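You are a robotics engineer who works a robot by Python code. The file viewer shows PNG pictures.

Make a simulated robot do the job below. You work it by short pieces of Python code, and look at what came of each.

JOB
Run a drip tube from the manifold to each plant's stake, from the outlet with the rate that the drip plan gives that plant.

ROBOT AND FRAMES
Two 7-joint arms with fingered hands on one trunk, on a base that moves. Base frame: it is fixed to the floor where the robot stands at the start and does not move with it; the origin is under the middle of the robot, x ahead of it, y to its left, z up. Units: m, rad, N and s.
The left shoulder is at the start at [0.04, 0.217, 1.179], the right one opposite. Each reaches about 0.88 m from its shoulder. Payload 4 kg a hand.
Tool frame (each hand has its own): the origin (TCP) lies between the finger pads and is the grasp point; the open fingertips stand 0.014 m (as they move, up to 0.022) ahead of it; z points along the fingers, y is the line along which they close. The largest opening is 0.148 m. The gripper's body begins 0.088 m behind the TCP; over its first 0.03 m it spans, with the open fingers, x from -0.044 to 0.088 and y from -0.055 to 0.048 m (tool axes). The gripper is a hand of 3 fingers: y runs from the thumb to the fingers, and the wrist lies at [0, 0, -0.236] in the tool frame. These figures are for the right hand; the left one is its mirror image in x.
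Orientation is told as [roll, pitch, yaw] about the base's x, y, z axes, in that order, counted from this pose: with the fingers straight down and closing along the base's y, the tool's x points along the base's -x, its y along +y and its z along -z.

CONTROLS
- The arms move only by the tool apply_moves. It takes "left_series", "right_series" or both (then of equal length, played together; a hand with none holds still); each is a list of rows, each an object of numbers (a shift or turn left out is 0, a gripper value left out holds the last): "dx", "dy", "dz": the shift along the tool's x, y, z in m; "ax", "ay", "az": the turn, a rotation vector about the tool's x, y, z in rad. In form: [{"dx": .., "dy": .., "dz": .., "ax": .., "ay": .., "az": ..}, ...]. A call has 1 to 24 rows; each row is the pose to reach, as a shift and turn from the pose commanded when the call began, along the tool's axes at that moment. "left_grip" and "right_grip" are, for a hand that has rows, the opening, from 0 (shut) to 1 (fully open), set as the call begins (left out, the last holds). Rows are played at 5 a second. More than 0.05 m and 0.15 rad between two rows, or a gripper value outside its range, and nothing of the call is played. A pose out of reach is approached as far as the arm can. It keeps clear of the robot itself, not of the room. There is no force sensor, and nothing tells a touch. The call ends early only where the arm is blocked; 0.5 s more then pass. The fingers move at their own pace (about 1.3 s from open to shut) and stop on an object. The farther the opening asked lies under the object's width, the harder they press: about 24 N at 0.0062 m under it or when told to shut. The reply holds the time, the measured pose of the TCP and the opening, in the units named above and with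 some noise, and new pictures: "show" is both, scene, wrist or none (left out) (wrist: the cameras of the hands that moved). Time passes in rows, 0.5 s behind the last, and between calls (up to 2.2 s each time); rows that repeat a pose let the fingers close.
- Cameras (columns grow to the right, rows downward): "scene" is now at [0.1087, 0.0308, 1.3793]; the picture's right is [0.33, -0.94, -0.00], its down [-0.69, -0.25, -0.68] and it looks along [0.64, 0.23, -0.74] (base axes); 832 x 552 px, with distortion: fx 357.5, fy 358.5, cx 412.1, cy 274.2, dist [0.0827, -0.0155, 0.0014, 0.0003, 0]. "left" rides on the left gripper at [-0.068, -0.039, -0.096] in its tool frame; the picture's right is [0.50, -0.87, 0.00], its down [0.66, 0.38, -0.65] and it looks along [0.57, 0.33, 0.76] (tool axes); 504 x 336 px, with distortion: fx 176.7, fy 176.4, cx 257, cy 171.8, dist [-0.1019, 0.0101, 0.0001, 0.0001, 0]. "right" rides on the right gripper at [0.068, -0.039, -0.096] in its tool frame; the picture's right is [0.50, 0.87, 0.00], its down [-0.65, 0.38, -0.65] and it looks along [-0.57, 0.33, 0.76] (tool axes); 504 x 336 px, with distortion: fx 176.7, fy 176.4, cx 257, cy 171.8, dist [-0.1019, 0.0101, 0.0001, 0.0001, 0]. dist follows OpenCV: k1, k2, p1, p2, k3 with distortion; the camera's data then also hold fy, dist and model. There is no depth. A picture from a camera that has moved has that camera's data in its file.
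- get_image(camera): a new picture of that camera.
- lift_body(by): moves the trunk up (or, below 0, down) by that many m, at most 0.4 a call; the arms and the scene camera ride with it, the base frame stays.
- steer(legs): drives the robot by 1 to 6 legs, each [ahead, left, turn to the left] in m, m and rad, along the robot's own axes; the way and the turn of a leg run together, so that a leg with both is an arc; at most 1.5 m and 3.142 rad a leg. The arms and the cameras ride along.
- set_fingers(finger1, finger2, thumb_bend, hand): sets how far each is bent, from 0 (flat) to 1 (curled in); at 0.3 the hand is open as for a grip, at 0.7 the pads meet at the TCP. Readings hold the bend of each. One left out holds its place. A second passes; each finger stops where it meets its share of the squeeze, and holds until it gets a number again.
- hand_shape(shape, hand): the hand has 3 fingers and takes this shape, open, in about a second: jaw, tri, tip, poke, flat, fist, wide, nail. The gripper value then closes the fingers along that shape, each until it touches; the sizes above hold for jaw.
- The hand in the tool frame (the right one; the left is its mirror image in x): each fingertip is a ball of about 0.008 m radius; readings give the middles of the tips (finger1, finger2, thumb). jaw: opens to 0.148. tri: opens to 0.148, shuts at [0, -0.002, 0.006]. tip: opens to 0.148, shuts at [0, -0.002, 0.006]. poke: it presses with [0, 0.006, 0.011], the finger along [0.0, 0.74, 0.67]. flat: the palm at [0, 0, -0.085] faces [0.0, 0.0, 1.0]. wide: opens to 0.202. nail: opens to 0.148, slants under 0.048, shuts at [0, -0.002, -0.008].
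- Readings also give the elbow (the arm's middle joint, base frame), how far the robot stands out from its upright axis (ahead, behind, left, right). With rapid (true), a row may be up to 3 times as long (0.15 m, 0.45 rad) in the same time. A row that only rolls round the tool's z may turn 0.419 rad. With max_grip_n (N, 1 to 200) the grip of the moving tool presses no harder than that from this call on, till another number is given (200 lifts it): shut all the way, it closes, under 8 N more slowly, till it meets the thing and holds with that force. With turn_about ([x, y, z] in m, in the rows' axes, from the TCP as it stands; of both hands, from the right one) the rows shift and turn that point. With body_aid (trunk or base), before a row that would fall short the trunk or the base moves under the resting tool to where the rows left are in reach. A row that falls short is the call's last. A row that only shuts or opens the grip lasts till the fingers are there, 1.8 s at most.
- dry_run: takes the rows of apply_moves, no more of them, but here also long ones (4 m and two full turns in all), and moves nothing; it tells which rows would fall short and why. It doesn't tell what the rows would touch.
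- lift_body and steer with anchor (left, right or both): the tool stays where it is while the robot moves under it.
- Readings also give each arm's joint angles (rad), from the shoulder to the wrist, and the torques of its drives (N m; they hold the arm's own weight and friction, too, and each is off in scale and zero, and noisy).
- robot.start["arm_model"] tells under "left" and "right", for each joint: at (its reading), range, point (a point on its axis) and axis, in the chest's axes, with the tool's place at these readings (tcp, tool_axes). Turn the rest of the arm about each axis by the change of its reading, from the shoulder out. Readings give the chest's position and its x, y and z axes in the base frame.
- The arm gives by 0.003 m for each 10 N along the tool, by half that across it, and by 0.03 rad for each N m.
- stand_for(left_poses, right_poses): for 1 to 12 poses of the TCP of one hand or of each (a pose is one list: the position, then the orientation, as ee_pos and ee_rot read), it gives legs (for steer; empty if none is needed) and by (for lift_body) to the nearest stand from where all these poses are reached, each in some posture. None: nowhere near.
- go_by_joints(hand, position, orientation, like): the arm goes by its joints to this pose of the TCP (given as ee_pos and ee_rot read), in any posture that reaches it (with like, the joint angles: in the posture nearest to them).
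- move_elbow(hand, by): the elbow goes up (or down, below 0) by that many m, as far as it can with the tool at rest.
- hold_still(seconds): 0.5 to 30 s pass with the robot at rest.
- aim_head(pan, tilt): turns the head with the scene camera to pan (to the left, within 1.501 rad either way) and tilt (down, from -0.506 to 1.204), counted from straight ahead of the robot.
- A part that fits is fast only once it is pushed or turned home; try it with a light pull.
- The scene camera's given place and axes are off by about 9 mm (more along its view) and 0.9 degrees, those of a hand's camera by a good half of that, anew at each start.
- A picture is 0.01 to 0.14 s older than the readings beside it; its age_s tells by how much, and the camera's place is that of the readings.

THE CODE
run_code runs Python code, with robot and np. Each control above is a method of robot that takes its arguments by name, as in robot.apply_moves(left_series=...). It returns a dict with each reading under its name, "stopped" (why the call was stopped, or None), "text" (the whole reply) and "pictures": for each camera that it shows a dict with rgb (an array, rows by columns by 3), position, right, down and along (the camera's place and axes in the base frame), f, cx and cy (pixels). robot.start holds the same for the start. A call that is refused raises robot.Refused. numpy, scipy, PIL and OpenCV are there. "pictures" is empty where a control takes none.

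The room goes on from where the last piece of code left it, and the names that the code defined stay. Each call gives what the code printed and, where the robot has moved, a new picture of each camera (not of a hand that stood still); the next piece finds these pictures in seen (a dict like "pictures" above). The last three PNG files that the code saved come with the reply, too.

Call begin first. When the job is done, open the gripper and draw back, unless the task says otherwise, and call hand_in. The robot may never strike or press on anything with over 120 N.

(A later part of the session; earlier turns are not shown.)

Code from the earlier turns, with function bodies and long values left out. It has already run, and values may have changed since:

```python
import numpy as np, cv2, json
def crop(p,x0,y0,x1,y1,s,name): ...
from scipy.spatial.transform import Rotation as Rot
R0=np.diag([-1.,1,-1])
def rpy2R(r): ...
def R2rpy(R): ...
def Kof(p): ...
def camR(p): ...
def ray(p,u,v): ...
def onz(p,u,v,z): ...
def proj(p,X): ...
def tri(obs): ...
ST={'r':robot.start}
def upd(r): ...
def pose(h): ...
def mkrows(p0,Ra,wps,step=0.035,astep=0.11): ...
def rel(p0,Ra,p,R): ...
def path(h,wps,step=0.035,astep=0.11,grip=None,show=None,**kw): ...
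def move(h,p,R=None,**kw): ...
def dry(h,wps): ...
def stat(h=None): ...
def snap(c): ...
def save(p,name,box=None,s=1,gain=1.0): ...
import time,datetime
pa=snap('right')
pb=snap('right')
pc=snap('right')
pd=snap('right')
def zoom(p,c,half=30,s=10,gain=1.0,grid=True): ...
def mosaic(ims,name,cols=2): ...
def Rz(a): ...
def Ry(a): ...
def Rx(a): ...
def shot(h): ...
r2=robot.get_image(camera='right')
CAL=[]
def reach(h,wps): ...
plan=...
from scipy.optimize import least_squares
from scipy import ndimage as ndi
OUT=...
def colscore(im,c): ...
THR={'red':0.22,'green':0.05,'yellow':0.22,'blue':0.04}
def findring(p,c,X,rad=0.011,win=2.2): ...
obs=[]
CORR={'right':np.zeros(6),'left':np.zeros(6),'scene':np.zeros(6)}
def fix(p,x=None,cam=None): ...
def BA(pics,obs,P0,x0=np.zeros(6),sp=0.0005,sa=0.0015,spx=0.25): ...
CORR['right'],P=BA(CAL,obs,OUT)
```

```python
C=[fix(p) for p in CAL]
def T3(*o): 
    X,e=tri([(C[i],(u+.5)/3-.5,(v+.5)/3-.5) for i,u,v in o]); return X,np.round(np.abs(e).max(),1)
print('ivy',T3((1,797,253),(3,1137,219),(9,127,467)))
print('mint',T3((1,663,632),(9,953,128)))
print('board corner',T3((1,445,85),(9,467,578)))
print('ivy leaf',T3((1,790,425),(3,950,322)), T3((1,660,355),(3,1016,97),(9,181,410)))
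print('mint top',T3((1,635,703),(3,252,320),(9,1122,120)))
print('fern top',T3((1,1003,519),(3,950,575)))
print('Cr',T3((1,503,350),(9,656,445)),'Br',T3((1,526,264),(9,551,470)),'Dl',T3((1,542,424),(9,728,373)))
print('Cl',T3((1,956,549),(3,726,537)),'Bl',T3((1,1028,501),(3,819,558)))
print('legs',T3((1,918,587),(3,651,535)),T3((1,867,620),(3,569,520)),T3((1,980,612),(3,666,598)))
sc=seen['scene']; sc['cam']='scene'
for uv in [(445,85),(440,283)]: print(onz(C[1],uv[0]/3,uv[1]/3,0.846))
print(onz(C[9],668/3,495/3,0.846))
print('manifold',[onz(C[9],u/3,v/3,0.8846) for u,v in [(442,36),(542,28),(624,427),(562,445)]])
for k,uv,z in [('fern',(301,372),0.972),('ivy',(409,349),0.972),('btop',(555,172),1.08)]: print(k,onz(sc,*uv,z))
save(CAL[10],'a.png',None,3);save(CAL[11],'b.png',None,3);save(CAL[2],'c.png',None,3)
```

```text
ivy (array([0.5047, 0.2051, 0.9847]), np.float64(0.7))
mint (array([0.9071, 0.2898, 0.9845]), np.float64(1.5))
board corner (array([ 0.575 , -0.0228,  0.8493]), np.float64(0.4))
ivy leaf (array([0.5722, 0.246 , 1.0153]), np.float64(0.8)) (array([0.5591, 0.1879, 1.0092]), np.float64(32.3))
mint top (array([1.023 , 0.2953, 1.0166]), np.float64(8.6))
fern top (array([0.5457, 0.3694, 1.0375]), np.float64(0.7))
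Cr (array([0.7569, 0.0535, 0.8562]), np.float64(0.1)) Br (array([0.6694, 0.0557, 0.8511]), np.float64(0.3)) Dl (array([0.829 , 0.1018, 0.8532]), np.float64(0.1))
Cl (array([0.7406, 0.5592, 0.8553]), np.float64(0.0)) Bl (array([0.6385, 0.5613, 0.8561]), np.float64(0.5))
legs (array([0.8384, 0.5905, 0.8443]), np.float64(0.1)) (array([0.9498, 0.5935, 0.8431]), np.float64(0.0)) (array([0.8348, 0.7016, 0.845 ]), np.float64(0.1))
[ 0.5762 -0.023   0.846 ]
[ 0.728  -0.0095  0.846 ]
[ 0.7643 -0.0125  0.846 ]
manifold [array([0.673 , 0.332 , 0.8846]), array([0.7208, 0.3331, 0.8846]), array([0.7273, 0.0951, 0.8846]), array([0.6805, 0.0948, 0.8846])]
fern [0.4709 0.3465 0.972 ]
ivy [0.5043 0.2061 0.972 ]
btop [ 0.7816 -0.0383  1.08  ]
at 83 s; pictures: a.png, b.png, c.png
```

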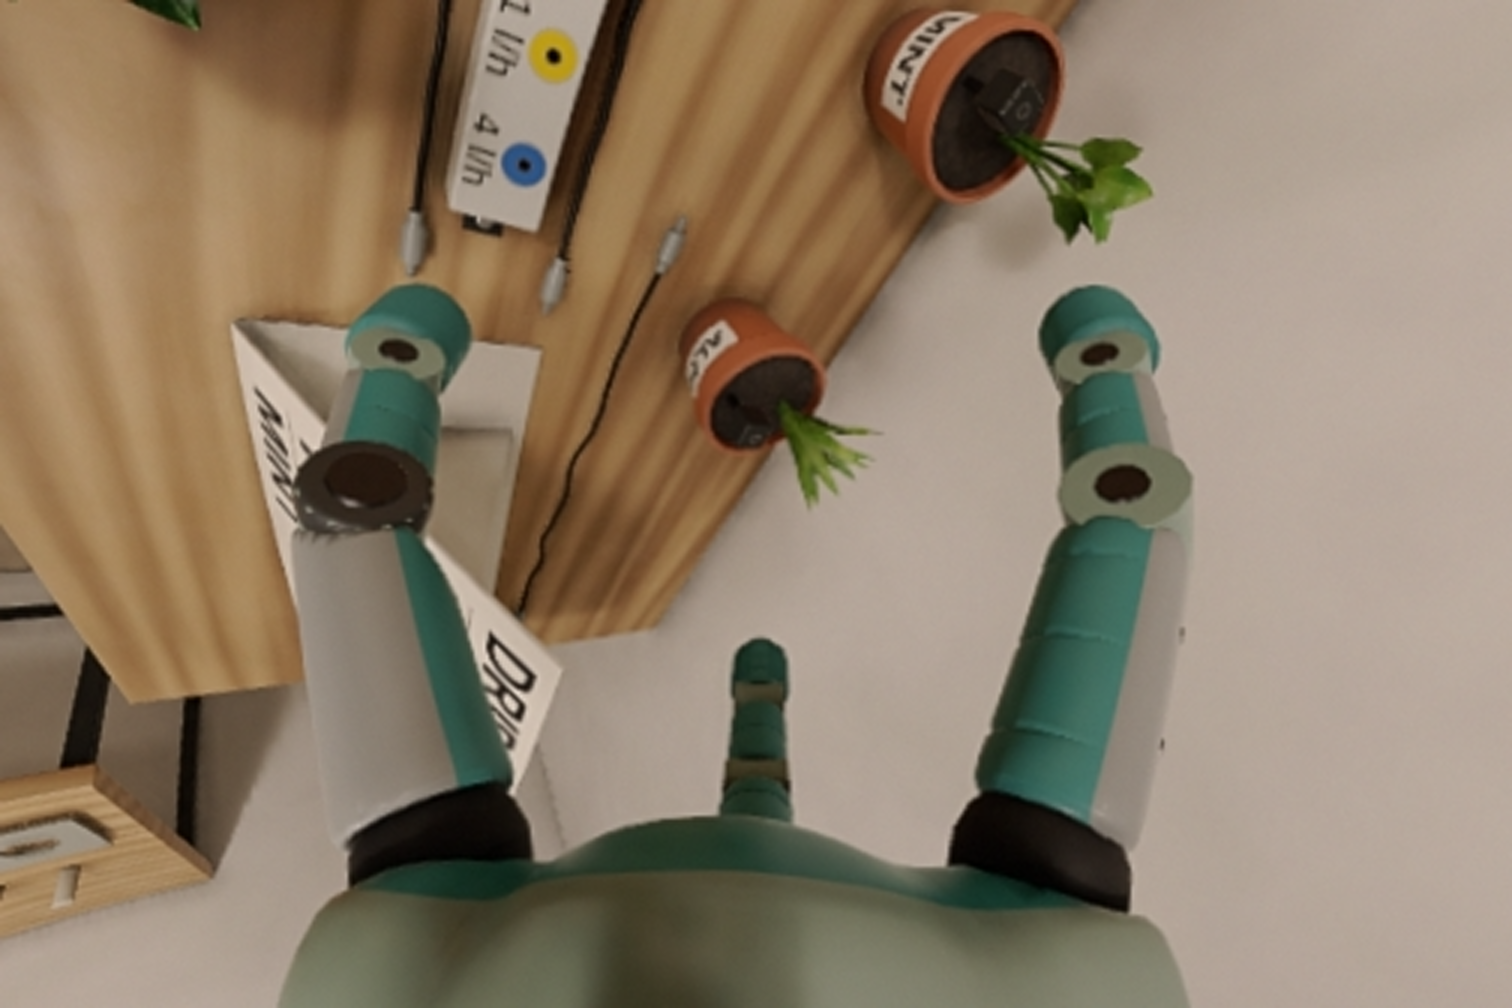

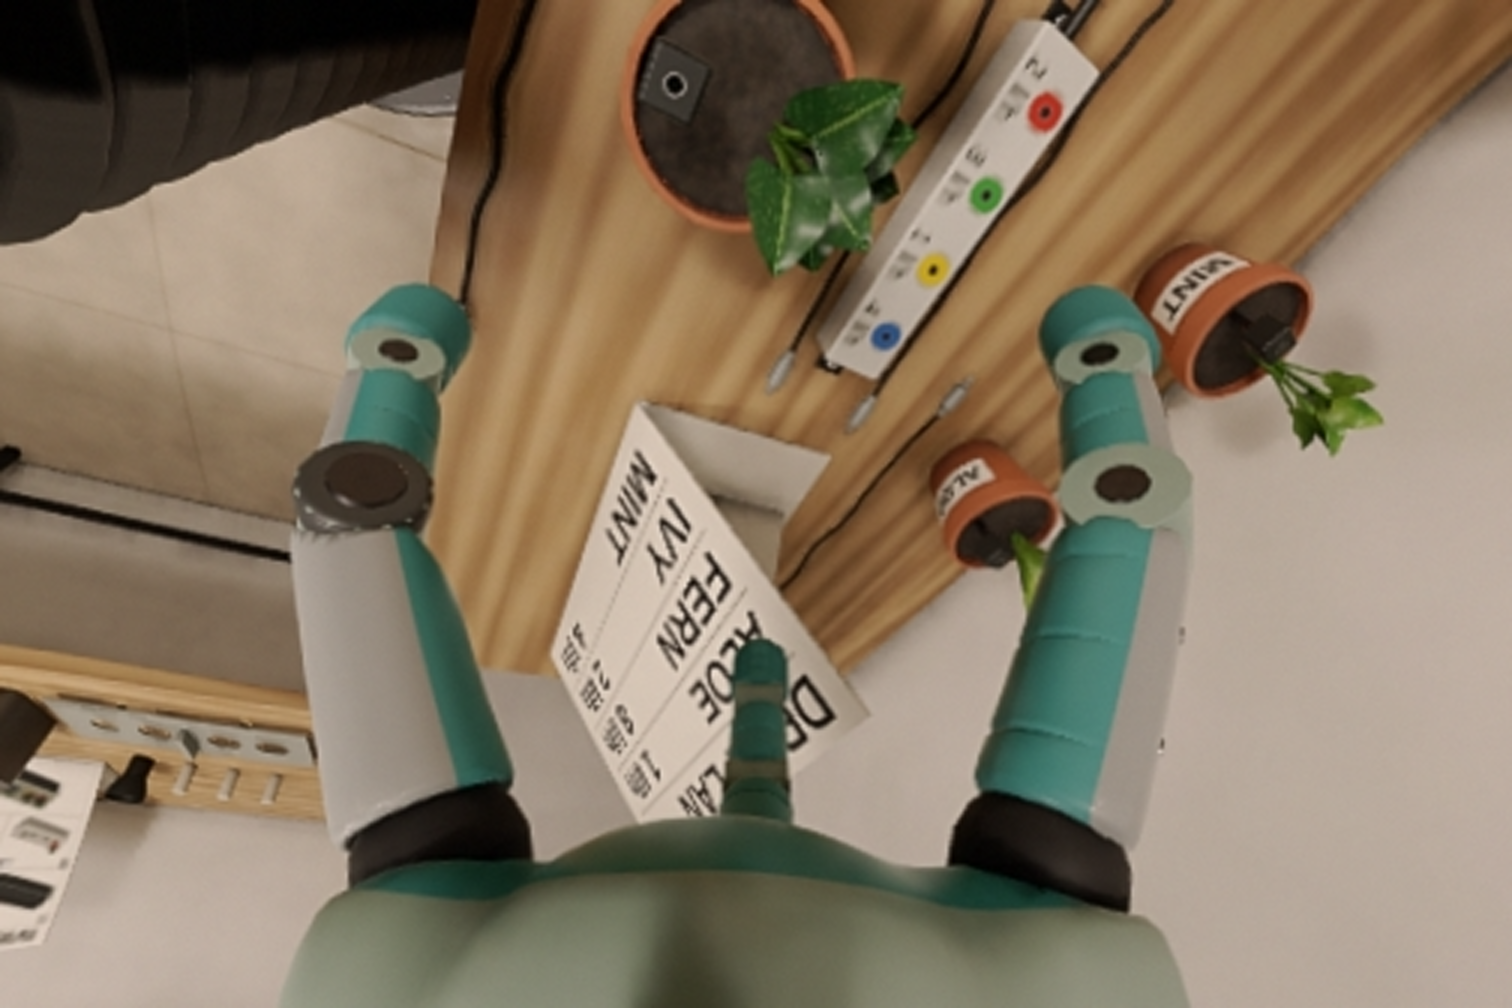

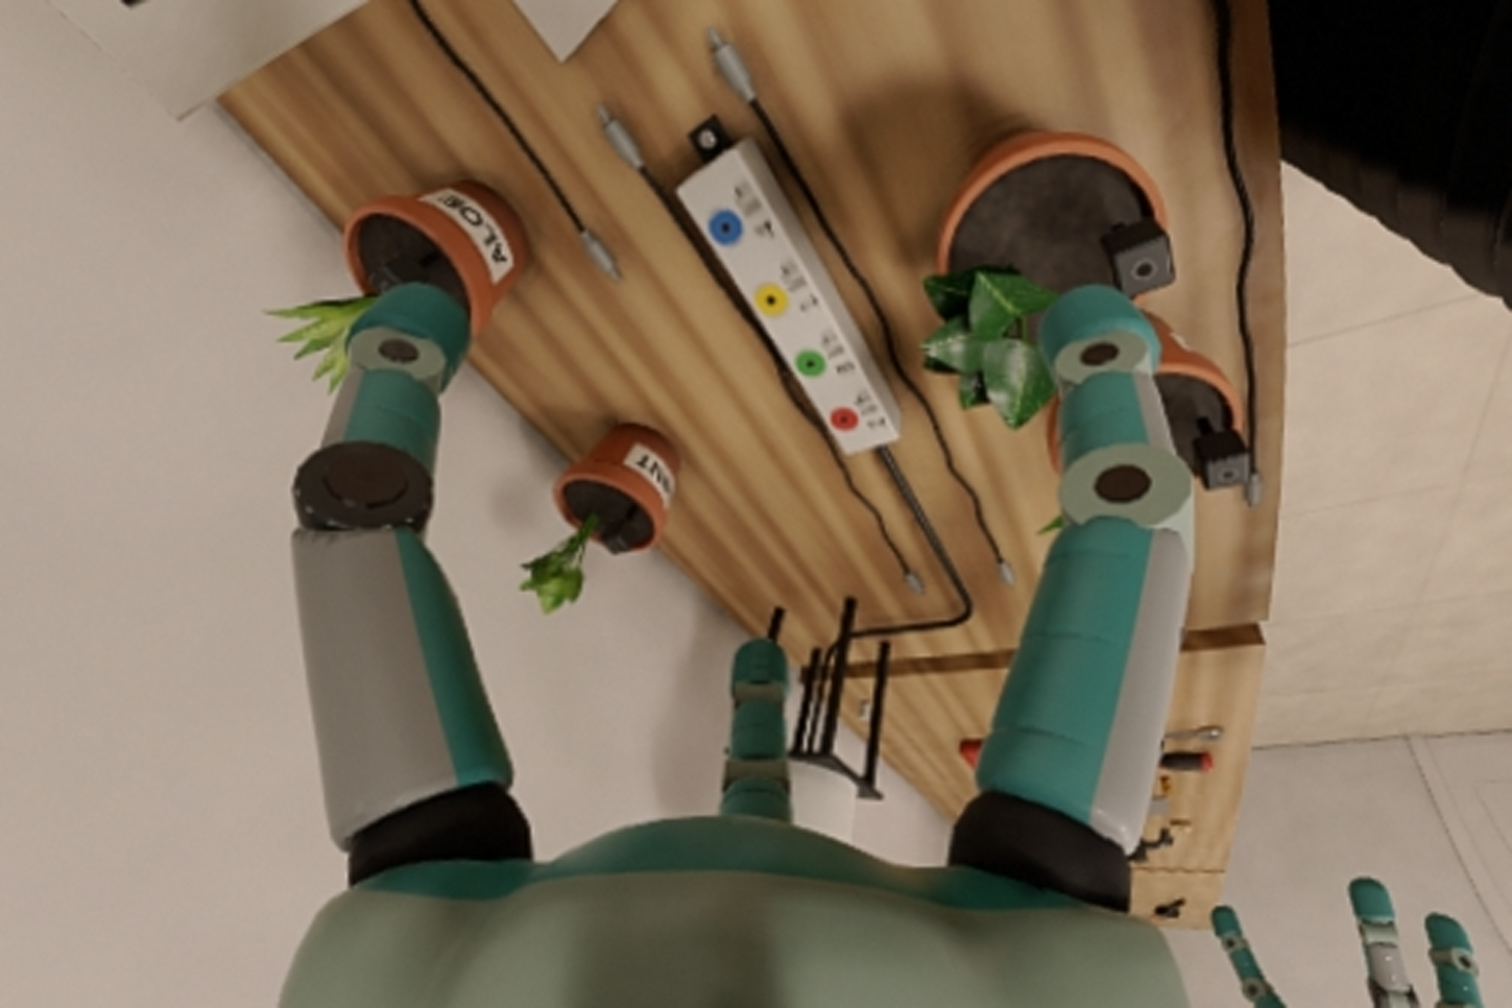

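```python
print('ivy',T3((1,797,253),(3,1137,219),(9,127,467),(11,674,85),(2,1146,268)))
print('mint',T3((9,953,128),(10,1023,111),(11,1283,337)))
print('aloe',T3((9,853,497),(10,757,437)))
print('btop',T3((10,562,669),(11,872,713),(1,200,537),(2,180,120)))
print('bbase',T3((10,541,349),(11,831,456),(9,668,495),(2,563,62)))
print('bfront',T3((10,233,323),(11,641,402),(9,467,578),(1,445,85)))
print('fern',onz(C[2],1229/3,474/3,0.985))
print('aloetop',T3((9,940,528),(10,811,505)),T3((9,972,442),(10,882,432),(2,265,313)))
print('minttop',T3((9,1122,120),(10,1153,192),(11,1383,422)))
# rim fits
def fitrim(pts,z0=0.94):
    def f(v): return [np.linalg.norm(onz(C[i],(u+.5)/3-.5,(w+.5)/3-.5,v[2])[:2]-v[:2])-v[3] for i,u,w in pts]
    c=np.mean([onz(C[i],u/3,w/3,z0) for i,u,w in pts],0)
    s=least_squares(f,[c[0],c[1],z0,0.05]); return s.x,np.abs(s.fun).max()
print('ivy rim',fitrim([(1,673,255),(1,872,260),(1,775,162),(1,800,357),(11,620,95),(11,735,232),(11,856,70),(2,938,255),(2,1060,135),(3,1050,62),(3,1160,170),(9,87,365)]))
print('mint rim',fitrim([(9,878,130),(9,999,100),(9,950,24),(9,925,216),(10,930,150),(10,1066,60),(10,965,203),(11,1312,295),(11,1215,396)]))
print('fern rim',fitrim([(1,895,350),(1,930,408),(1,985,262),(1,1030,398),(3,933,430),(3,1030,502),(3,1010,357),(2,1243,410),(2,1047,440)]))
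print('aloe rim',fitrim([(10,826,380),(10,745,449),(10,707,400),(10,780,350),(9,910,430),(9,815,480),(9,865,403),(2,346,240),(2,390,207)]))
```

```text
ivy (array([0.5044, 0.2052, 0.9848]), np.float64(0.9))
mint (array([0.9084, 0.291 , 0.9834]), np.float64(2.8))
aloe (array([0.8586, 0.0566, 1.0019]), np.float64(1.1))
btop (array([ 0.7216, -0.0071,  1.114 ]), np.float64(1.0))
bbase (array([ 0.7624, -0.0048,  0.8518]), np.float64(0.6))
bfront (array([ 0.5747, -0.0213,  0.851 ]), np.float64(0.7))
fern [0.4722 0.3394 0.985 ]
aloetop (array([0.9369, 0.0084, 1.0221]), np.float64(0.4)) (array([ 1.116 , -0.0146,  0.9156]), np.float64(8.5))
minttop (array([0.9722, 0.3002, 1.0438]), np.float64(0.5))
ivy rim (array([0.5389, 0.207 , 0.9397, 0.0558]), np.float64(0.00208911417212064))
mint rim (array([0.9399, 0.2867, 0.946 , 0.0523]), np.float64(0.0025467162226582712))
fern rim (array([0.5083, 0.3384, 0.9399, 0.0542]), np.float64(0.0024858514600083897))
aloe rim (array([0.9186, 0.0385, 0.9362, 0.0534]), np.float64(0.00298387954095522))
at 83 s; pictures: none, as the robot has not moved
```

```python
p=C[0]; Rt=p['Rt']
def tool_cam(p):
    q=dict(p); q['position']=p['Rt'].T@(p['position']-p['tcp']); q['right'],q['down'],q['along']=(p['Rt'].T@camR(p)).T; return q
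tc=tool_cam(p)
def onx(p,u,v,x):
    o,d=ray(p,u,v); return o+d*(x-o[0])/d[0]
for n,uv in [('open knuckle',(123,160)),('open dist',(133,117)),('curl knuckle',(212,183)),('curl dist',(268,195)),('0.1 knuckle',(170,167)),('0.1 dist',(222,152)),('base',(148,278)),('.5 kn',(127,160)),('.5 d',(181,137))]:
    print(n,onx(tc,*uv,0.010))
print(proj(tc,[0,-0.082,0.006]),proj(tc,[0.071,0.041,0.006]),proj(tc,[-0.071,0.041,0.006]))
```

```text
open knuckle [ 0.01   -0.0655 -0.0484]
open dist [ 0.01   -0.0769 -0.0186]
curl knuckle [ 0.01   -0.0268 -0.0421]
curl dist [ 0.01    0.0062 -0.0354]
0.1 knuckle [ 0.01   -0.0475 -0.0423]
0.1 dist [ 0.01   -0.0258 -0.015 ]
base [ 0.01   -0.0385 -0.088 ]
.5 kn [ 0.01   -0.0642 -0.0477]
.5 d [ 0.01   -0.0504 -0.0178]
[143.3904 110.1528] [359.6051 110.377 ] [253.0671 219.1601]
at 83 s; pictures: none, as the robot has not moved
```

```python
TZ=0.846
def fing(r):  # (radial,z,radius) spheres of one finger with tip at radial r
    if r=='curl': pts=[(0.038,-0.088),(0.027,-0.041),(-0.007,-0.034),(-0.028,-0.038)]
    else:
        kn=np.interp(r,[0.005,0.015,0.045,0.082],[0.042,0.048,0.064,0.068])
        pts=[(0.038,-0.088),(kn,-0.045),(r+0.004,-0.016),(r,0.006)]
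    rad=[0.015,0.012,0.010,0.008]; out=[]
    for i in range(3):
        for t in (0,0.33,0.66): out.append((pts[i][0]*(1-t)+pts[i+1][0]*t,pts[i][1]*(1-t)+pts[i+1][1]*t,rad[i]*(1-t)+rad[i+1]*t))
    out.append((*pts[3],rad[3])); return out
def hand_sph(h,rs=(0.082,0.082,0.082)):
    m=1 if h=='right' else -1; S=[];N=[]
    for nm,(dx,dy),r in zip(('f1','f2','th'),[(0.866*m,0.5),(-0.866*m,0.5),(0,-1)],rs):
        for k,(a,z,rad) in enumerate(fing(r)): S.append((a*dx,a*dy,z,rad)); N.append(nm+str(k))
    for z,rad in [(-0.118,0.042),(-0.14,0.042),(-0.17,0.038),(-0.20,0.045),(-0.236,0.06)]: S.append((0,0,z,rad)); N.append('body%.2f'%z)
    for dx,dy in [(0.866,0.5),(-0.866,0.5),(0,-1)]: S.append((dx*0.033,dy*0.033,-0.105,0.021)); N.append('palm')
    S+= [(0.076*m,-0.044,-0.106,0.024),(0.055*m,-0.032,-0.12,0.014),(0.07*m,-0.04,-0.135,0.012)]; N+=['cam','camarm','cable']
    return np.array(S),N
POTS={'ivy':(0.539,0.207),'fern':(0.508,0.339),'mint':(0.94,0.287),'aloe':(0.921,0.038)}
STK={'ivy':np.array([0.5044,0.2052,0.985]),'fern':np.array([0.472,0.3394,0.985]),'mint':np.array([0.9075,0.29,0.985]),'aloe':np.array([0.888,0.036,0.985])}
def sd_cyl(P,c,r,z0,z1):
    a=np.hypot(P[:,0]-c[0],P[:,1]-c[1])-r; b=np.maximum(z0-P[:,2],P[:,2]-z1)
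    return np.hypot(np.maximum(a,0),np.maximum(b,0))+np.minimum(np.maximum(a,b),0)
def sd_box(P,c,hs,R=np.eye(3)):
    q=np.abs((P-c)@R)-hs; return np.linalg.norm(np.maximum(q,0),axis=1)+np.minimum(q.max(1),0)
RT=Rz(1.7)
EXTRA={}
def scene_sd(P):
    D={}
    D['table']=sd_box(P,np.array([0.715,0.6,TZ-0.02]),np.array([0.33,1.16,0.02]),RT)
    D['wall']=1.04-P[:,0]
    D['manifold']=sd_box(P,np.array([0.7005,0.214,0.865]),np.array([0.025,0.12,0.0196]),RT)
    for k,c in POTS.items():
        D['pot_'+k]=np.minimum(sd_cyl(P,c,0.055,0.91,0.942),sd_cyl(P,c,0.048,0.84,0.942))
        D['stake_'+k]=sd_box(P,STK[k]-[0,0,0.022],np.array([0.012,0.012,0.022]))
        D['plant_'+k]=np.minimum(sd_cyl(P,(c[0]+0.038,c[1]+0.005),0.038,0.985,1.04),sd_cyl(P,(c[0]+0.028,c[1]),0.015,0.94,1.0))
    RB=Rz(2.5)@Ry(29.5)
    D['board']=np.minimum(sd_box(P,np.array([0.657,-0.232,0.982]),np.array([0.004,0.222,0.153]),RB),sd_box(P,np.array([0.678,-0.23,0.85]),np.array([0.097,0.222,0.004]),Rz(2.5)))
    D['tank']=sd_box(P,np.array([0.892,0.648,1.08]),np.array([0.075,0.075,0.24]),RT)
    D['column']=sd_box(P,np.array([ST['r']['robot x, y, heading'][0],ST['r']['robot x, y, heading'][1],0.5]),np.array([0.22,0.2,ST['r']['chest position'][2]-0.6]))
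    for k,(c,r_,z0,z1) in EXTRA.items(): D[k]=sd_cyl(P,c,r_,z0,z1)
    return D
def clear(h,p,R,rs=(0.082,)*3,skip=(),n=1):
    S,N=hand_sph(h,rs); P=np.array(p)+S[:,:3]@R.T
    out=[]
    for k,d in scene_sd(P).items():
        if k in skip: continue
        d=d-S[:,3]; i=d.argmin(); out.append((round(float(d[i]),4),k,N[i]))
    out.sort(); return out[0] if n==1 else out[:n]
def clearpath(h,wps,rs=(0.082,)*3,skip=(),start=None):
    p0,Ra=start or pose(h); rows=mkrows(p0,Ra,wps,0.01,0.05)
    return min(clear(h,p,R,rs,skip) for p,R in rows)
def Rins(az,al):
    # hand tilted al deg from vertical, fingers pointing toward azimuth az, thumb underneath
    return Rz(az)@Ry(-al)@Rz(-90)@R0
cands=[([0.72,0.21,1.0],Rins(0,20)),([0.74,0.16,0.95],Rins(0,30)),([0.72,0.12,0.94],Rins(30,40)),([0.71,0.22,0.94],Rins(60,30)),([0.72,0.28,0.95],Rins(80,45)),([0.72,0.28,0.95],Rins(-45,30)),([0.70,0.2,0.96],Rins(-90,30)),([0.70,0.25,0.95],Rins(-90,55))]
for p,R in cands: print(p,clear('right',p,R,(0.045,)*3,n=2),dry('right',[(p,R)]).split('\n')[0])
```

```text
[0.72, 0.21, 1.0] [(0.0175, 'plant_ivy', 'th3'), (0.0628, 'plant_fern', 'cam')] every row is in reach
[0.74, 0.16, 0.95] [(0.0138, 'plant_ivy', 'cam'), (0.0297, 'manifold', 'th9')] every row is in reach
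[0.72, 0.12, 0.94] [(0.0139, 'manifold', 'th9'), (0.0169, 'plant_ivy', 'cam')] every row is in reach
[0.71, 0.22, 0.94] [(-0.0226, 'plant_ivy', 'cam'), (0.0197, 'manifold', 'th9')] right hand would fall short: row 1 (row 1: joint 7 at its end (1 is at the shoulder); short by 0.022 m and 0.087 rad; another posture of the arm reaches the last pose; with body_aid the robot looks for a place from which the rows are in reach)
[0.72, 0.28, 0.95] [(-0.0071, 'plant_ivy', 'cam'), (0.0213, 'manifold', 'th9')] right hand would fall short: row 1 (row 1: joint 7 at its end (1 is at the shoulder); short by 0.076 m and 0.401 rad; another posture of the arm reaches the last pose; with body_aid the robot looks for a place from which the rows are in reach)
[0.72, 0.28, 0.95] [(0.0297, 'manifold', 'th9'), (0.0508, 'plant_fern', 'body-0.14')] every row is in reach
[0.7, 0.2, 0.96] [(0.0197, 'plant_ivy', 'f23'), (0.0397, 'manifold', 'th9')] every row is in reach
[0.7, 0.25, 0.95] [(0.0171, 'manifold', 'th9'), (0.0381, 'plant_ivy', 'f23')] right hand would fall short: row 1 (row 1: joint 2, 5 at its end (1 is at the shoulder); short by 0.06 m and 0.384 rad; no clear posture reaches the last pose from here; it does with the base 0.141 m ahead and 0.141 to the left; it does with the tool turned by [0.367, -0.209, 0.297] rad about the base axes; with body_aid the robot looks for a place from which the rows are in reach)
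at 83 s; pictures: scene
```

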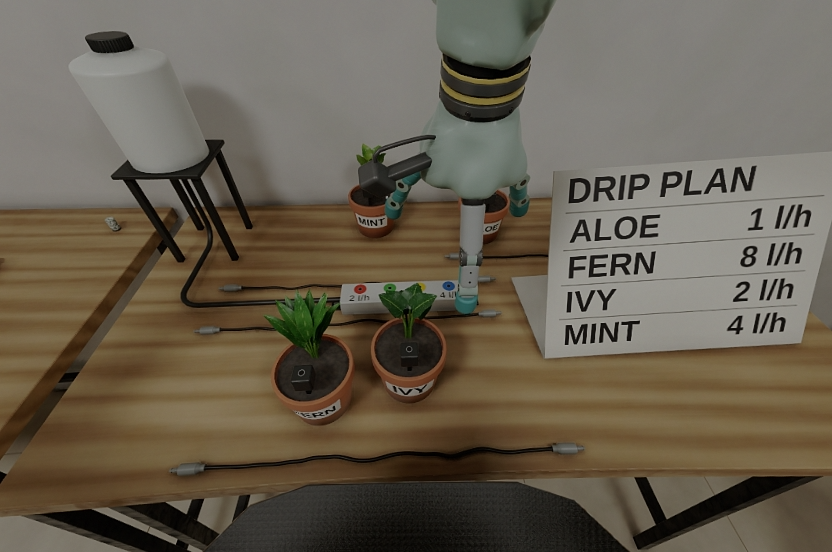

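```python
RS={'right':(0.082,)*3,'left':(0.082,)*3}
def cur_rs(h):
    t=np.array(ST['r'][h+'_fingertips']); return tuple('curl' if x[2]<-0.025 else float(np.hypot(x[0],x[1])) for x in t)
def go(h,wps,margin=0.012,skip=(),**kw):
    c=clearpath(h,wps,cur_rs(h),skip)
    c0=clear(h,*pose(h),cur_rs(h),skip)
    if c[0]<min(margin,c0[0]-0.0005): raise RuntimeError('clearance %s'%(c,))
    t=dry(h,wps)
    if not t.startswith('every row'): raise RuntimeError(t.split('\n')[0])
    return path(h,wps,**kw)
def grip(h,g,n=3,**kw):
    return upd(robot.apply_moves(**{h+'_series':[{}]*n,h+'_grip':g},**kw))
grip('right',0.55)
views=[[([0.74,0.2,1.12],Rins(0,20)),([0.74,0.21,1.0],Rins(0,20))],[([0.76,0.16,0.95],Rins(0,30))],[([0.74,0.12,0.95],Rins(25,35))],
 [([0.75,0.2,1.02],Rins(0,20)),([0.72,0.28,0.94],Rins(-45,30))],[([0.76,0.2,0.94],Rins(-45,45))],[([0.72,0.24,0.95],Rins(-90,25))],[([0.72,0.16,0.94],Rins(-110,10))],
 [([0.71,0.2,0.95],Rz(120)@R0)],[([0.72,0.2,0.94],Rz(70)@R0)],[([0.72,0.15,0.94],Rx(25)@Rz(60)@R0)],[([0.73,0.22,0.96],Rx(40)@Rz(60)@R0)],[([0.74,0.13,0.94],Ry(-20)@Rz(20)@R0)]]
for w in views:
    try:
        go('right',w); CAL.append(shot('right')); print('ok',ST['r']['right_joint angles'])
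    except RuntimeError as e: print('skip',e)
mosaic([c['rgb'] for c in CAL[12:]],'a.png',3)
```

```text
ok [1.911, 0.077, -2.066, 1.344, -1.812, 1.269, -2.253]
ok [1.854, 0.18, -2.175, 1.52, -2.131, 1.091, -1.927]
skip clearance (0.004, 'plant_ivy', 'cam')
ok [1.742, -0.342, -2.117, 0.918, -2.066, 1.7, -1.625]
skip clearance (0.0099, 'manifold', 'th9')
skip right hand would fall short: row 1 (row 1: joint 2 at its end (1 is at the shoulder); short by 0.016 m and 0.332 rad; no clear posture reaches the last pose from here; it does with the base 0.1 m ahead and 0.0 to the left; it does with the tool turned by [0.367, -0.332, 0.157] rad about the base axes; with body_aid the robot looks for a place from which the rows are in reach)
ok [1.696, -0.005, -1.948, 0.878, -1.88, 1.848, -0.976]
ok [1.649, 0.082, -1.742, 1.08, -1.972, 1.754, -0.08]
ok [1.602, 0.054, -1.691, 0.981, -2.04, 1.798, 0.707]
skip clearance (0.0081, 'board', 'body-0.24')
ok [1.326, 0.33, -1.234, 1.161, -1.785, 1.438, 0.826]
ok [1.518, 0.354, -1.574, 1.503, -2.452, 1.679, 1.897]
at 107 s; pictures: scene, right, a.png
```

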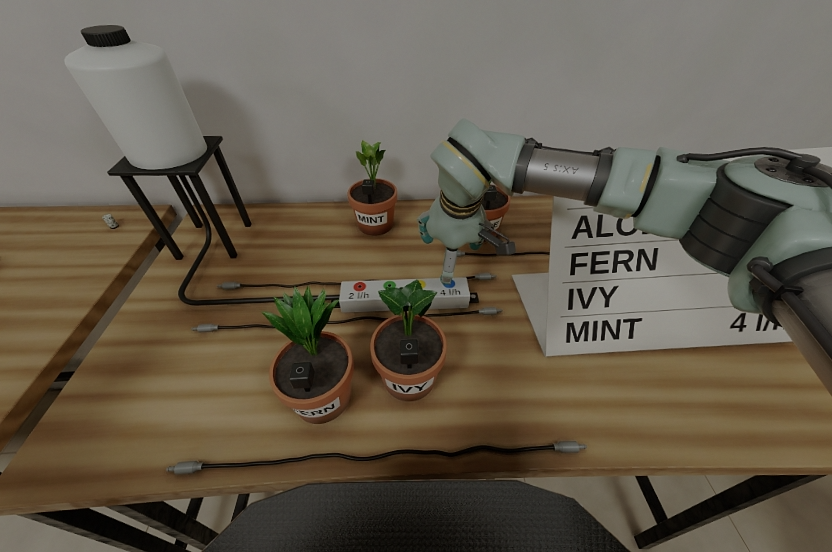

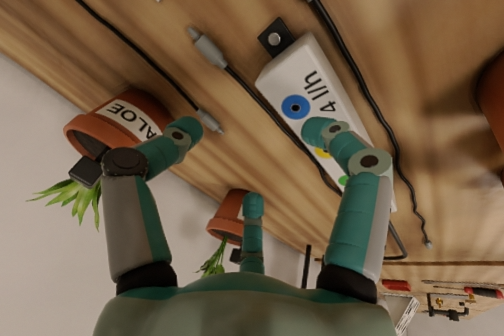

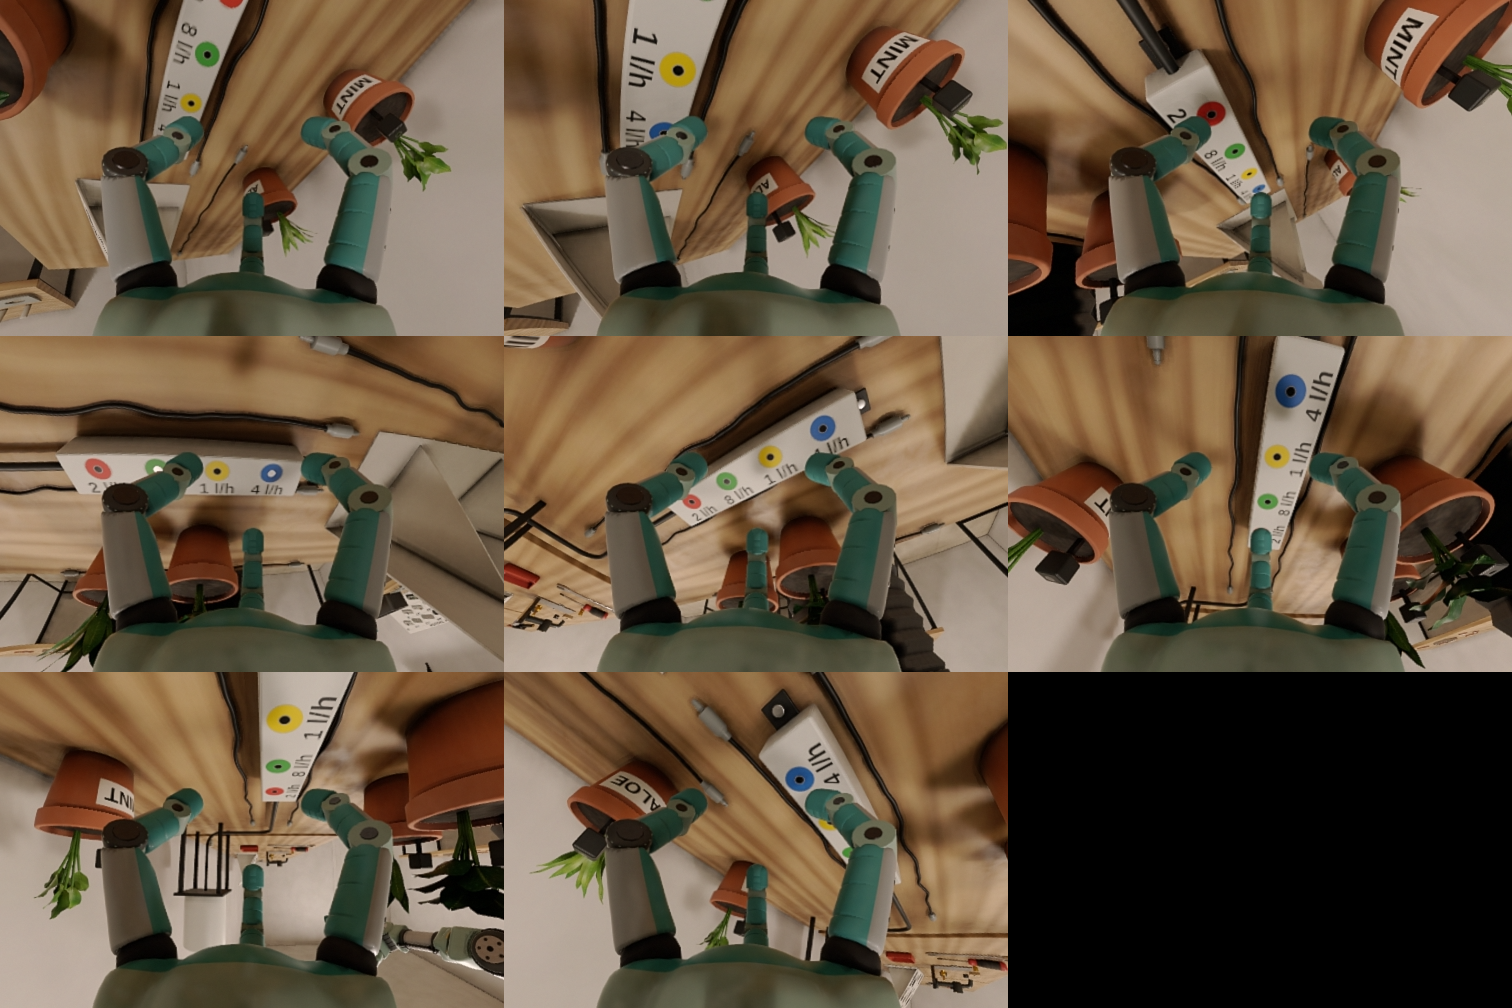

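```python
def allobs(pics):
    obs=[]
    for i,p in enumerate(pics):
        q=fix(p)
        for c in OUT:
            u=findring(q,c,OUT[c])
            if u is not None and np.linalg.norm(u-proj(q,OUT[c]))<7: obs.append((i,c,u))
    return obs
obs=allobs(CAL); print(len(obs),[(i,c) for i,c,q in obs if i>=12])
CORR['right'],P=BA(CAL,obs,OUT,CORR['right'],sp=0.0004,sa=0.001,spx=0.15); OUT.update(P)
C=[fix(p) for p in CAL]
print([ (i,c,np.round(proj(C[i],OUT[c])-q,1).tolist()) for i,c,q in obs if i>=12])
tc=tool_cam(C[0]); print(tc['position'],proj(tc,[0,-0.082,0.006]),proj(tc,[0.071,0.041,0.006]),proj(tc,[-0.071,0.041,0.006]))
A=[fix(p,cam='right') for p in (pa,pb,pc,pd)]
print(tri([(A[0],247.8,106),(A[1],246.5,138.3),(A[2],275.8,156),(A[3],193.8,92)]))
print(tri([(A[0],275.5,120.3),(A[1],284.2,155.6),(A[2],309.7,171),(A[3],240.5,115)]))
mosaic([zoom(C[13],proj(C[13],OUT['yellow']))[0],zoom(C[17],proj(C[17],OUT['blue']))[0]],'a.png')
```

```text
65 [(12, 'green'), (12, 'yellow'), (13, 'yellow'), (14, 'red'), (14, 'green'), (14, 'yellow'), (14, 'blue'), (15, 'red'), (15, 'yellow'), (15, 'blue'), (16, 'red'), (16, 'green'), (16, 'yellow'), (16, 'blue'), (17, 'green'), (17, 'yellow'), (17, 'blue'), (18, 'red'), (18, 'green'), (18, 'yellow'), (19, 'blue')]
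corr [ 0.003   0.0016 -0.0092 -0.0077  0.0044 -0.0021] sd [0.0003 0.0007 0.0005 0.0011 0.0011 0.0014] rms px 0.11708547947812296
pose err rms [0.0003 0.0002 0.0002 0.0005 0.0006 0.0004]
red [0.704  0.298  0.8869] [0.0003 0.0002 0.0007]
green [0.7056 0.242  0.887 ] [0.0002 0.0002 0.0007]
yellow [0.7074 0.1861 0.8869] [0.0002 0.0001 0.0007]
blue [0.709  0.1302 0.887 ] [0.0003 0.0002 0.0007]
[(12, 'green', [-0.2, 0.4]), (12, 'yellow', [-0.1, 0.2]), (13, 'yellow', [1.3, 0.2]), (14, 'red', [-0.5, 0.3]), (14, 'green', [0.2, -0.4]), (14, 'yellow', [0.1, -0.2]), (14, 'blue', [0.1, -0.3]), (15, 'red', [-0.3, -0.6]), (15, 'yellow', [-0.4, -0.5]), (15, 'blue', [0.3, -0.1]), (16, 'red', [-0.9, -0.0]), (16, 'green', [-0.4, 0.4]), (16, 'yellow', [0.1, 0.3]), (16, 'blue', [-0.7, 0.4]), (17, 'green', [-0.1, -0.5]), (17, 'yellow', [-0.2, -0.8]), (17, 'blue', [-0.4, -1.1]), (18, 'red', [-0.4, 0.3]), (18, 'green', [-0.5, 0.4]), (18, 'yellow', [-0.5, 0.7]), (19, 'blue', [0.8, -0.6])]
[ 0.0731 -0.0389 -0.1044] [144.6969 108.7003] [359.7242 108.9304] [253.5484 218.0306]
(array([ 0.4316, -0.0337,  0.8581]), [array([-0.2, -0.3]), array([ 0.1, -0.3]), array([ 0.4, -0.2]), array([-0.3,  1.1])])
(array([0.4292, 0.0115, 0.8597]), [array([-0.3, -0.5]), array([ 0.4, -0.2]), array([-0.1,  0.3]), array([0.2, 0.6])])
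at 107 s; pictures: a.png
```

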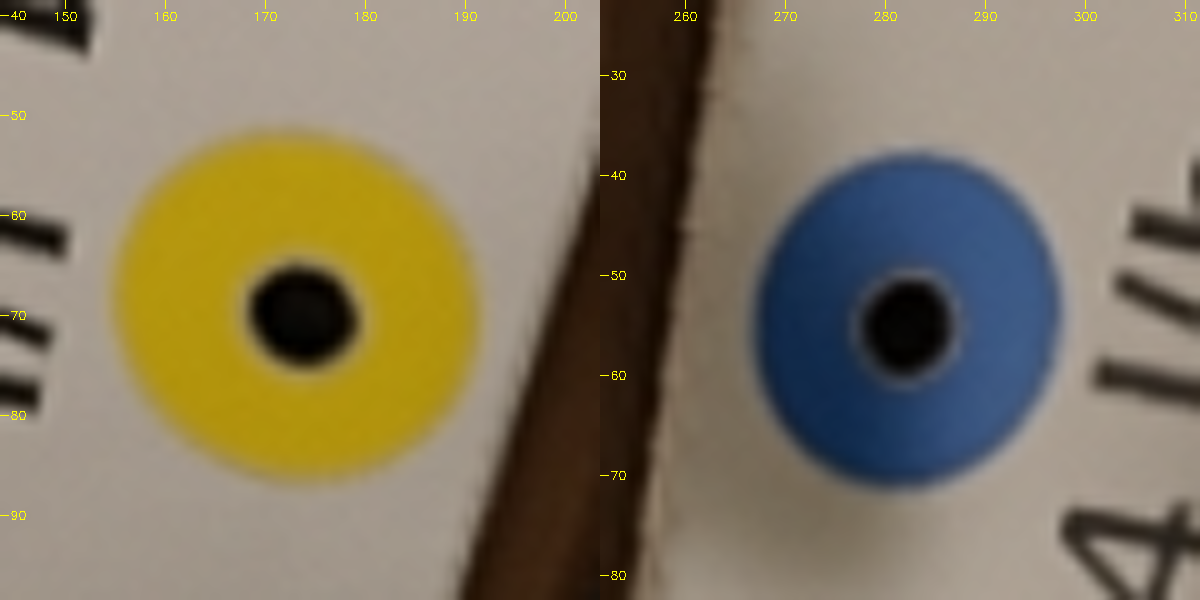

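```python
TZ=0.851
_old=scene_sd
def scene_sd(P):
    D={}
    D['table']=sd_box(P,np.array([0.715,0.6,TZ-0.02]),np.array([0.33,1.16,0.02]),RT)
    D['wall']=1.04-P[:,0]
    D['manifold']=sd_box(P,np.array([0.6995,0.214,0.867]),np.array([0.025,0.12,0.02]),RT)
    for k,c in POTS.items():
        D['pot_'+k]=np.minimum(sd_cyl(P,c,0.055,0.915,0.945),sd_cyl(P,c,0.048,0.84,0.945))
        D['stake_'+k]=sd_box(P,STK[k]-[0,0,0.022],np.array([0.012,0.012,0.022]))
        D['plant_'+k]=np.minimum(sd_cyl(P,(c[0]+0.038,c[1]+0.005),0.038,0.985,1.04),sd_cyl(P,(c[0]+0.028,c[1]),0.015,0.94,1.0))
    RB=Rz(2.5)@Ry(29.5)
    D['board']=np.minimum(sd_box(P,np.array([0.657,-0.232,0.984]),np.array([0.004,0.222,0.153]),RB),sd_box(P,np.array([0.678,-0.23,0.852]),np.array([0.097,0.222,0.003]),Rz(2.5)))
    D['tank']=sd_box(P,np.array([0.892,0.648,1.08]),np.array([0.075,0.075,0.24]),RT)
    b=ST['r']['robot x, y, heading']
    D['column']=sd_box(P,np.array([b[0],b[1],0.5]),np.array([0.22,0.2,ST['r']['chest position'][2]-0.6]),Rz(np.degrees(b[2])))
    for k,(c,r_,z0,z1) in EXTRA.items(): D[k]=sd_cyl(P,c,r_,z0,z1)
    return D
PG=np.array([0,0.008,0.006])
def Gk(h,k):
    m=1 if h=='right' else -1
    return {'th':np.eye(3),'f1':Rz(-120*m),'f2':Rz(120*m)}[k]
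def gpose(h,k,pinch,az,al):
    G=Rins(az,al); return np.array(pinch)-G@PG, G@Gk(h,k)
def rsk(k,r=0.0165): return tuple('curl' if n==k else r for n in('f1','f2','th'))
go('right',[([0.66,0.1,1.15],Ry(-20)@Rz(20)@R0)]) if False else None
for o in OUT:
    EXTRA.clear()
    for o2 in OUT:
        if o2!=o: EXTRA['plug_'+o2]=(OUT[o2][:2],0.006,0.887,0.95)
    for k in ('th','f1'):
      for al in (35,45):
        s=''
        for az in range(-105,106,15):
            c=clear('right',*gpose('right',k,OUT[o]+[0,0,0.015],az,al),rsk(k),skip=('manifold',))
            s+=' %4d'%(c[0]*1000)
        print('%6s %s %d'%(o,k,al),s)
print('            ',''.join(' %4d'%a for a in range(-105,106,15)))
EXTRA.clear()
print(clear('right',*gpose('right','th',OUT['green']+[0,0,0.015],90,45),rsk('th'),n=3))
print(clear('right',*gpose('right','th',OUT['green']+[0,0,0.015],90,35),rsk('th'),n=3))
```

```text
red th 35    39   43   40   35    5  -15  -18  -12  -16  -29  -24  -16  -16  -16   -5
   red th 45    39   43   40   33   -5  -42  -43  -36  -32  -50  -43  -24  -17  -19   -4
   red f1 35    39   43   12   -5  -16  -15  -18  -16  -16  -29  -24   -5   -1  -16   -5
   red f1 45    39   43   26   -3  -17  -42  -43  -36  -32  -50  -43  -14   -1  -19   -4
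 green th 35    -1  -16   -5    9   -1   -7  -13  -36  -38  -33  -22  -11   -1  -16   -5
 green th 45    -1  -15   -4   -3  -32  -42  -26  -45  -57  -37  -28  -24   -1  -19   -4
 green f1 35    -1  -16   -5    0   -1  -16  -22  -36  -38  -33   -6   -3   -1  -16   -5
 green f1 45    -1  -15   -4   -3  -32  -42  -27  -45  -57  -37  -10   -3   -1  -19   -4
yellow th 35    -1  -16   -5   -1   -3  -29  -36  -36  -16  -26   -5    9   -1  -16   -5
yellow th 45    -1  -19   -4  -15  -30  -34  -57  -50  -24  -25  -20    0  -25  -41   -7
yellow f1 35    -1  -16   -5   -5  -27  -29  -36  -36  -16   -4    2    9   -1  -16   -5
yellow f1 45    -1  -19   -4  -18  -30  -34  -57  -50  -20  -10   -4    0  -25  -41   -7
  blue th 35    -1  -16   -5    0  -19  -27  -15  -17   -5    3   31    1  -30  -62  -32
  blue th 45    -1  -19   -4   -8  -43  -50  -37  -24  -24   -3   23   -7  -39  -52  -12
  blue f1 35    -1  -16  -12  -16  -19  -27  -15    2   13    0    4    1  -30  -62  -32
  blue f1 45    -1  -19  -10  -24  -43  -50  -37    1   14   -1    6   -7  -39  -52  -12
              -105  -90  -75  -60  -45  -30  -15    0   15   30   45   60   75   90  105
[(0.0072, 'manifold', 'f19'), (0.0133, 'board', 'body-0.24'), (0.0425, 'pot_ivy', 'cam')]
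[(0.0071, 'manifold', 'f19'), (0.035, 'plant_ivy', 'cam'), (0.0395, 'pot_ivy', 'cam')]
at 107 s; pictures: none, as the robot has not moved
```

```python
DIM=np.array([0.013,0.0025,0.022,0.007,0.032,0.004])
def conn_sdf(s,rho,D):
    lt,rt,lb,rb,ll,rl=D
    def box(s0,s1,r,rr):
        a=np.maximum(s0-s,s-s1)+rr; b=rho-r+rr
        return np.hypot(np.maximum(a,0),np.maximum(b,0))+np.minimum(np.maximum(a,b),0)-rr
    return np.minimum(np.minimum(box(-0.002,lt,rt,0.0012),box(-lb,0,rb,0.0008)),box(-ll,-lb+0.002,rl,0.001))
def pixrays(p,us,vs):
    xy=cv2.undistortPointsIter(np.stack([us,vs],-1).reshape(-1,1,2).astype(float),Kof(p),np.array(p['dist'],float),None,None,(3,30,1e-9))[:,0]
    d=np.c_[xy,np.ones(len(xy))]@camR(p).T
    return d/np.linalg.norm(d,axis=1)[:,None]
def sil(o,d,f,X,a,D=None):
    D=DIM if D is None else D
    w=o-X; da=d@a; t0=((w@a)*da-d@w)/np.maximum(1-da**2,1e-3)
    ts=t0[:,None]+np.linspace(-1,1,21)[None]*0.008/np.sqrt(np.maximum(1-da**2,0.05))[:,None]
    s=w@a+ts*da[:,None]; q2=w@w+2*ts*(d@w)[:,None]+ts**2
    sd=conn_sdf(s,np.sqrt(np.maximum(q2-s*s,0)),D).min(1)
    return sd*f/np.linalg.norm(w)
def prep(p,X,a,extra=0.010):
    H,W=p['rgb'].shape[:2]
    pts=proj(p,[X+a*s for s in (-0.034,0.015)]); m=(0.007+extra)*p['f']/((X-p['position'])@p['along'])
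    u0,v0=np.maximum(pts.min(0)-m,0).astype(int); u1,v1=np.minimum(pts.max(0)+m,[W,H]).astype(int)
    us,vs=np.meshgrid(np.arange(u0,u1),np.arange(v0,v1)); im=p['rgb'][v0:v1,u0:u1].astype(float)
    c=(im[...,0]-im[...,2])/(im[...,0]+im[...,2]+1); L=im.mean(2)
    teal=((im[...,1]-im[...,0])/(im[...,1]+im[...,0]+1))>0.015
    bad=ndi.binary_dilation(teal,iterations=2)|(L<35)
    cb=np.median(c[~bad&(c>0.16)]) if (~bad&(c>0.16)).any() else 0.3
    cf=np.percentile(c[~bad],3)+0.01
    al=np.clip((cb*0.92-c)/(cb*0.92-cf-0.01),0,1)
    ok=~bad
    return dict(o=p['position'],d=pixrays(p,us[ok],vs[ok]),f=p['f'],al=al[ok],uv=np.c_[us[ok],vs[ok]])
def basis(a):
    b=np.cross(a,[0,0,1.]) if abs(a[2])<0.9 else np.cross(a,[1.,0,0]); b/=np.linalg.norm(b); return b,np.cross(a,b)
def fitconn(pics,X,a,prior=None,fitdim=False,blurs=(4,2,0.7)):
    X=np.array(X,float);a=np.array(a,float)/np.linalg.norm(a); D=DIM.copy()
    for bl in blurs:
        Ps=[prep(p,X,a,0.012 if bl>1 else 0.005) for p in pics]; b,c=basis(a)
        def un(v):
            aa=a+v[3]*b*30+v[4]*c*30; return X+v[:3],aa/np.linalg.norm(aa),(D+v[5:] if len(v)>5 else D)
        def f(v):
            XX,aa,DD=un(v)
            r=[1/(1+np.exp(np.clip(sil(P['o'],P['d'],P['f'],XX,aa,DD)/bl*1.7,-30,30)))-P['al'] for P in Ps]
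            if prior: r.append(np.atleast_1d(prior(XX,aa)))
            return np.concatenate(r)
        n=11 if (fitdim and bl<1) else 5
        s=least_squares(lambda v:f(v*1e-3),np.zeros(n),diff_step=None,loss='soft_l1',f_scale=0.3,max_nfev=30)
        X,a,D=un(s.x*1e-3)
    if fitdim: print('dim',D)
    return X,a,np.sqrt(np.mean(s.fun**2))
def showconn(p,X,a,half=30,s=8,marks=(),gain=1.0):
    c=proj(p,X-a*0.005); im,(u0,v0,_)=zoom(p,c,half,s,gain)
    g=(np.arange(2*half*4)+.5)/4-.5; us,vs=np.meshgrid(u0+g,v0+g)
    m=(sil(p['position'],pixrays(p,us.ravel(),vs.ravel()),p['f'],X,a)<0).reshape(us.shape).astype(np.uint8)
    cs,_=cv2.findContours(cv2.resize(m,(2*half*s,2*half*s),interpolation=cv2.INTER_NEAREST),cv2.RETR_EXTERNAL,cv2.CHAIN_APPROX_NONE)
    for ct in cs:
        for q in ct[::5,0]: cv2.circle(im,tuple(int(x) for x in q),1,(255,0,0),-1)
    for M in marks:
        q=(proj(p,M)-[u0,v0]+.5)*s; cv2.drawMarker(im,(int(q[0]),int(q[1])),(0,255,255),cv2.MARKER_CROSS,10,1)
    return im
t0=time.time()
X,a,e=fitconn(A,[0.431,-0.021,0.858],[0.05,-1,0],fitdim=True); print(X,a,e,time.time()-t0)
mosaic([showconn(p,X,a) for p in A],'a.png')
```

```text
dim [0.0122 0.0025 0.0221 0.006  0.0312 0.0036]
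[ 0.4287 -0.0207  0.863 ] [-0.015  -0.9955  0.0935] 0.09609659391324467 24.868180990219116
at 107 s; pictures: a.png
```

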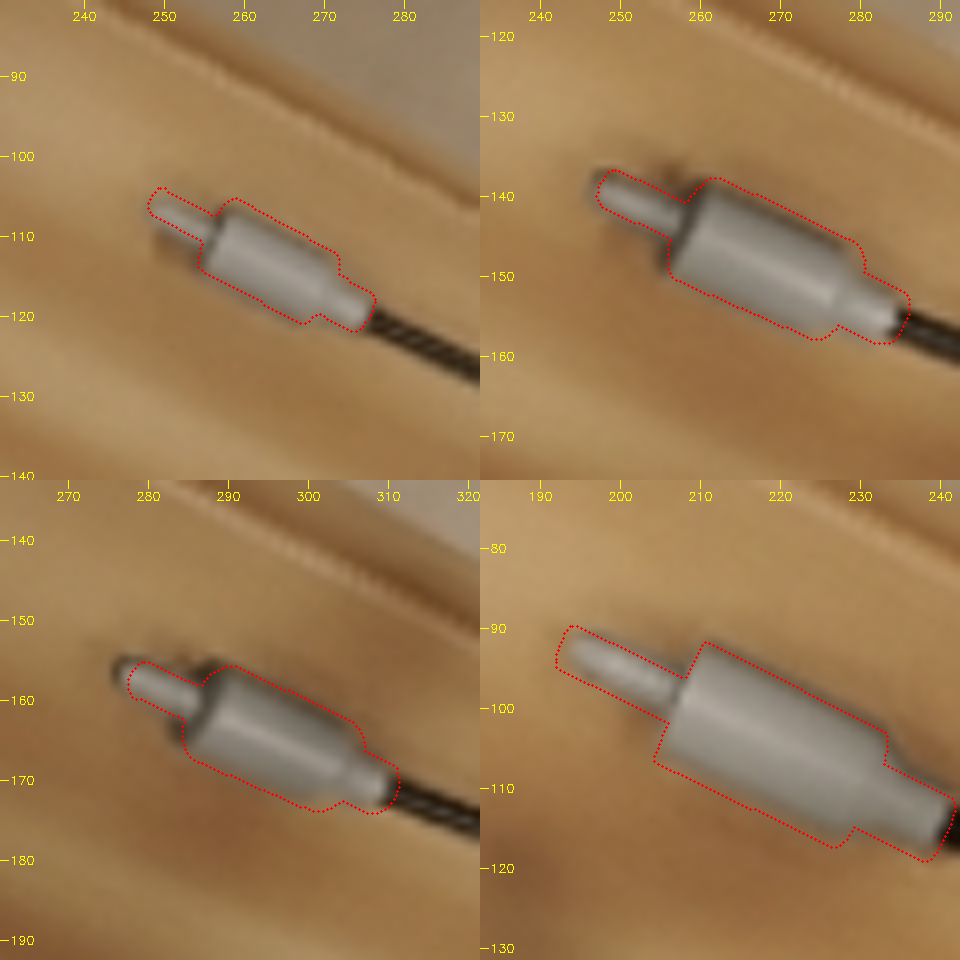

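```python
DIM=np.array([0.0135,0.0025,0.0215,0.0066,0.032,0.004])
go('right',[([0.70,0.14,1.10],Ry(-20)@Rz(20)@R0),([0.45,-0.08,1.14],Rz(40)@R0)])
grip('left',0.55)
CALL=[]
views=[[([0.55,0.55,1.13],Rz(0)@R0)],[([0.66,0.42,1.12],Rz(0)@R0)],[([0.72,0.28,1.05],Rz(0)@R0)],[([0.72,0.26,0.96],Rz(0)@R0)],[([0.73,0.24,0.96],Rins(-90,30)@Rz(180))]]
for w in views[:4]:
    try:
        go('left',w); CALL.append(shot('left')); print('ok',ST['r']['left_joint angles'])
    except RuntimeError as e: print('skip',e)
print([k+':'+str(v) for k,v in ST['r'].items() if 'allow' in k])
mosaic([c['rgb'] for c in CALL],'a.png',2)
```

```text
POSE ERR right [ 0.0013 -0.0026 -0.0009] 0.0031231303109543473
ok [2.19, 1.049, -1.838, 1.833, -1.983, 2.194, -1.567]
ok [2.005, 0.618, -1.752, 1.459, -1.929, 2.065, -1.44]
ok [1.822, 0.23, -1.731, 1.108, -1.936, 1.934, -1.337]
ok [1.641, 0.211, -1.698, 1.145, -2.032, 1.801, -1.208]
[]
at 122 s; pictures: scene, right, left, a.png
```

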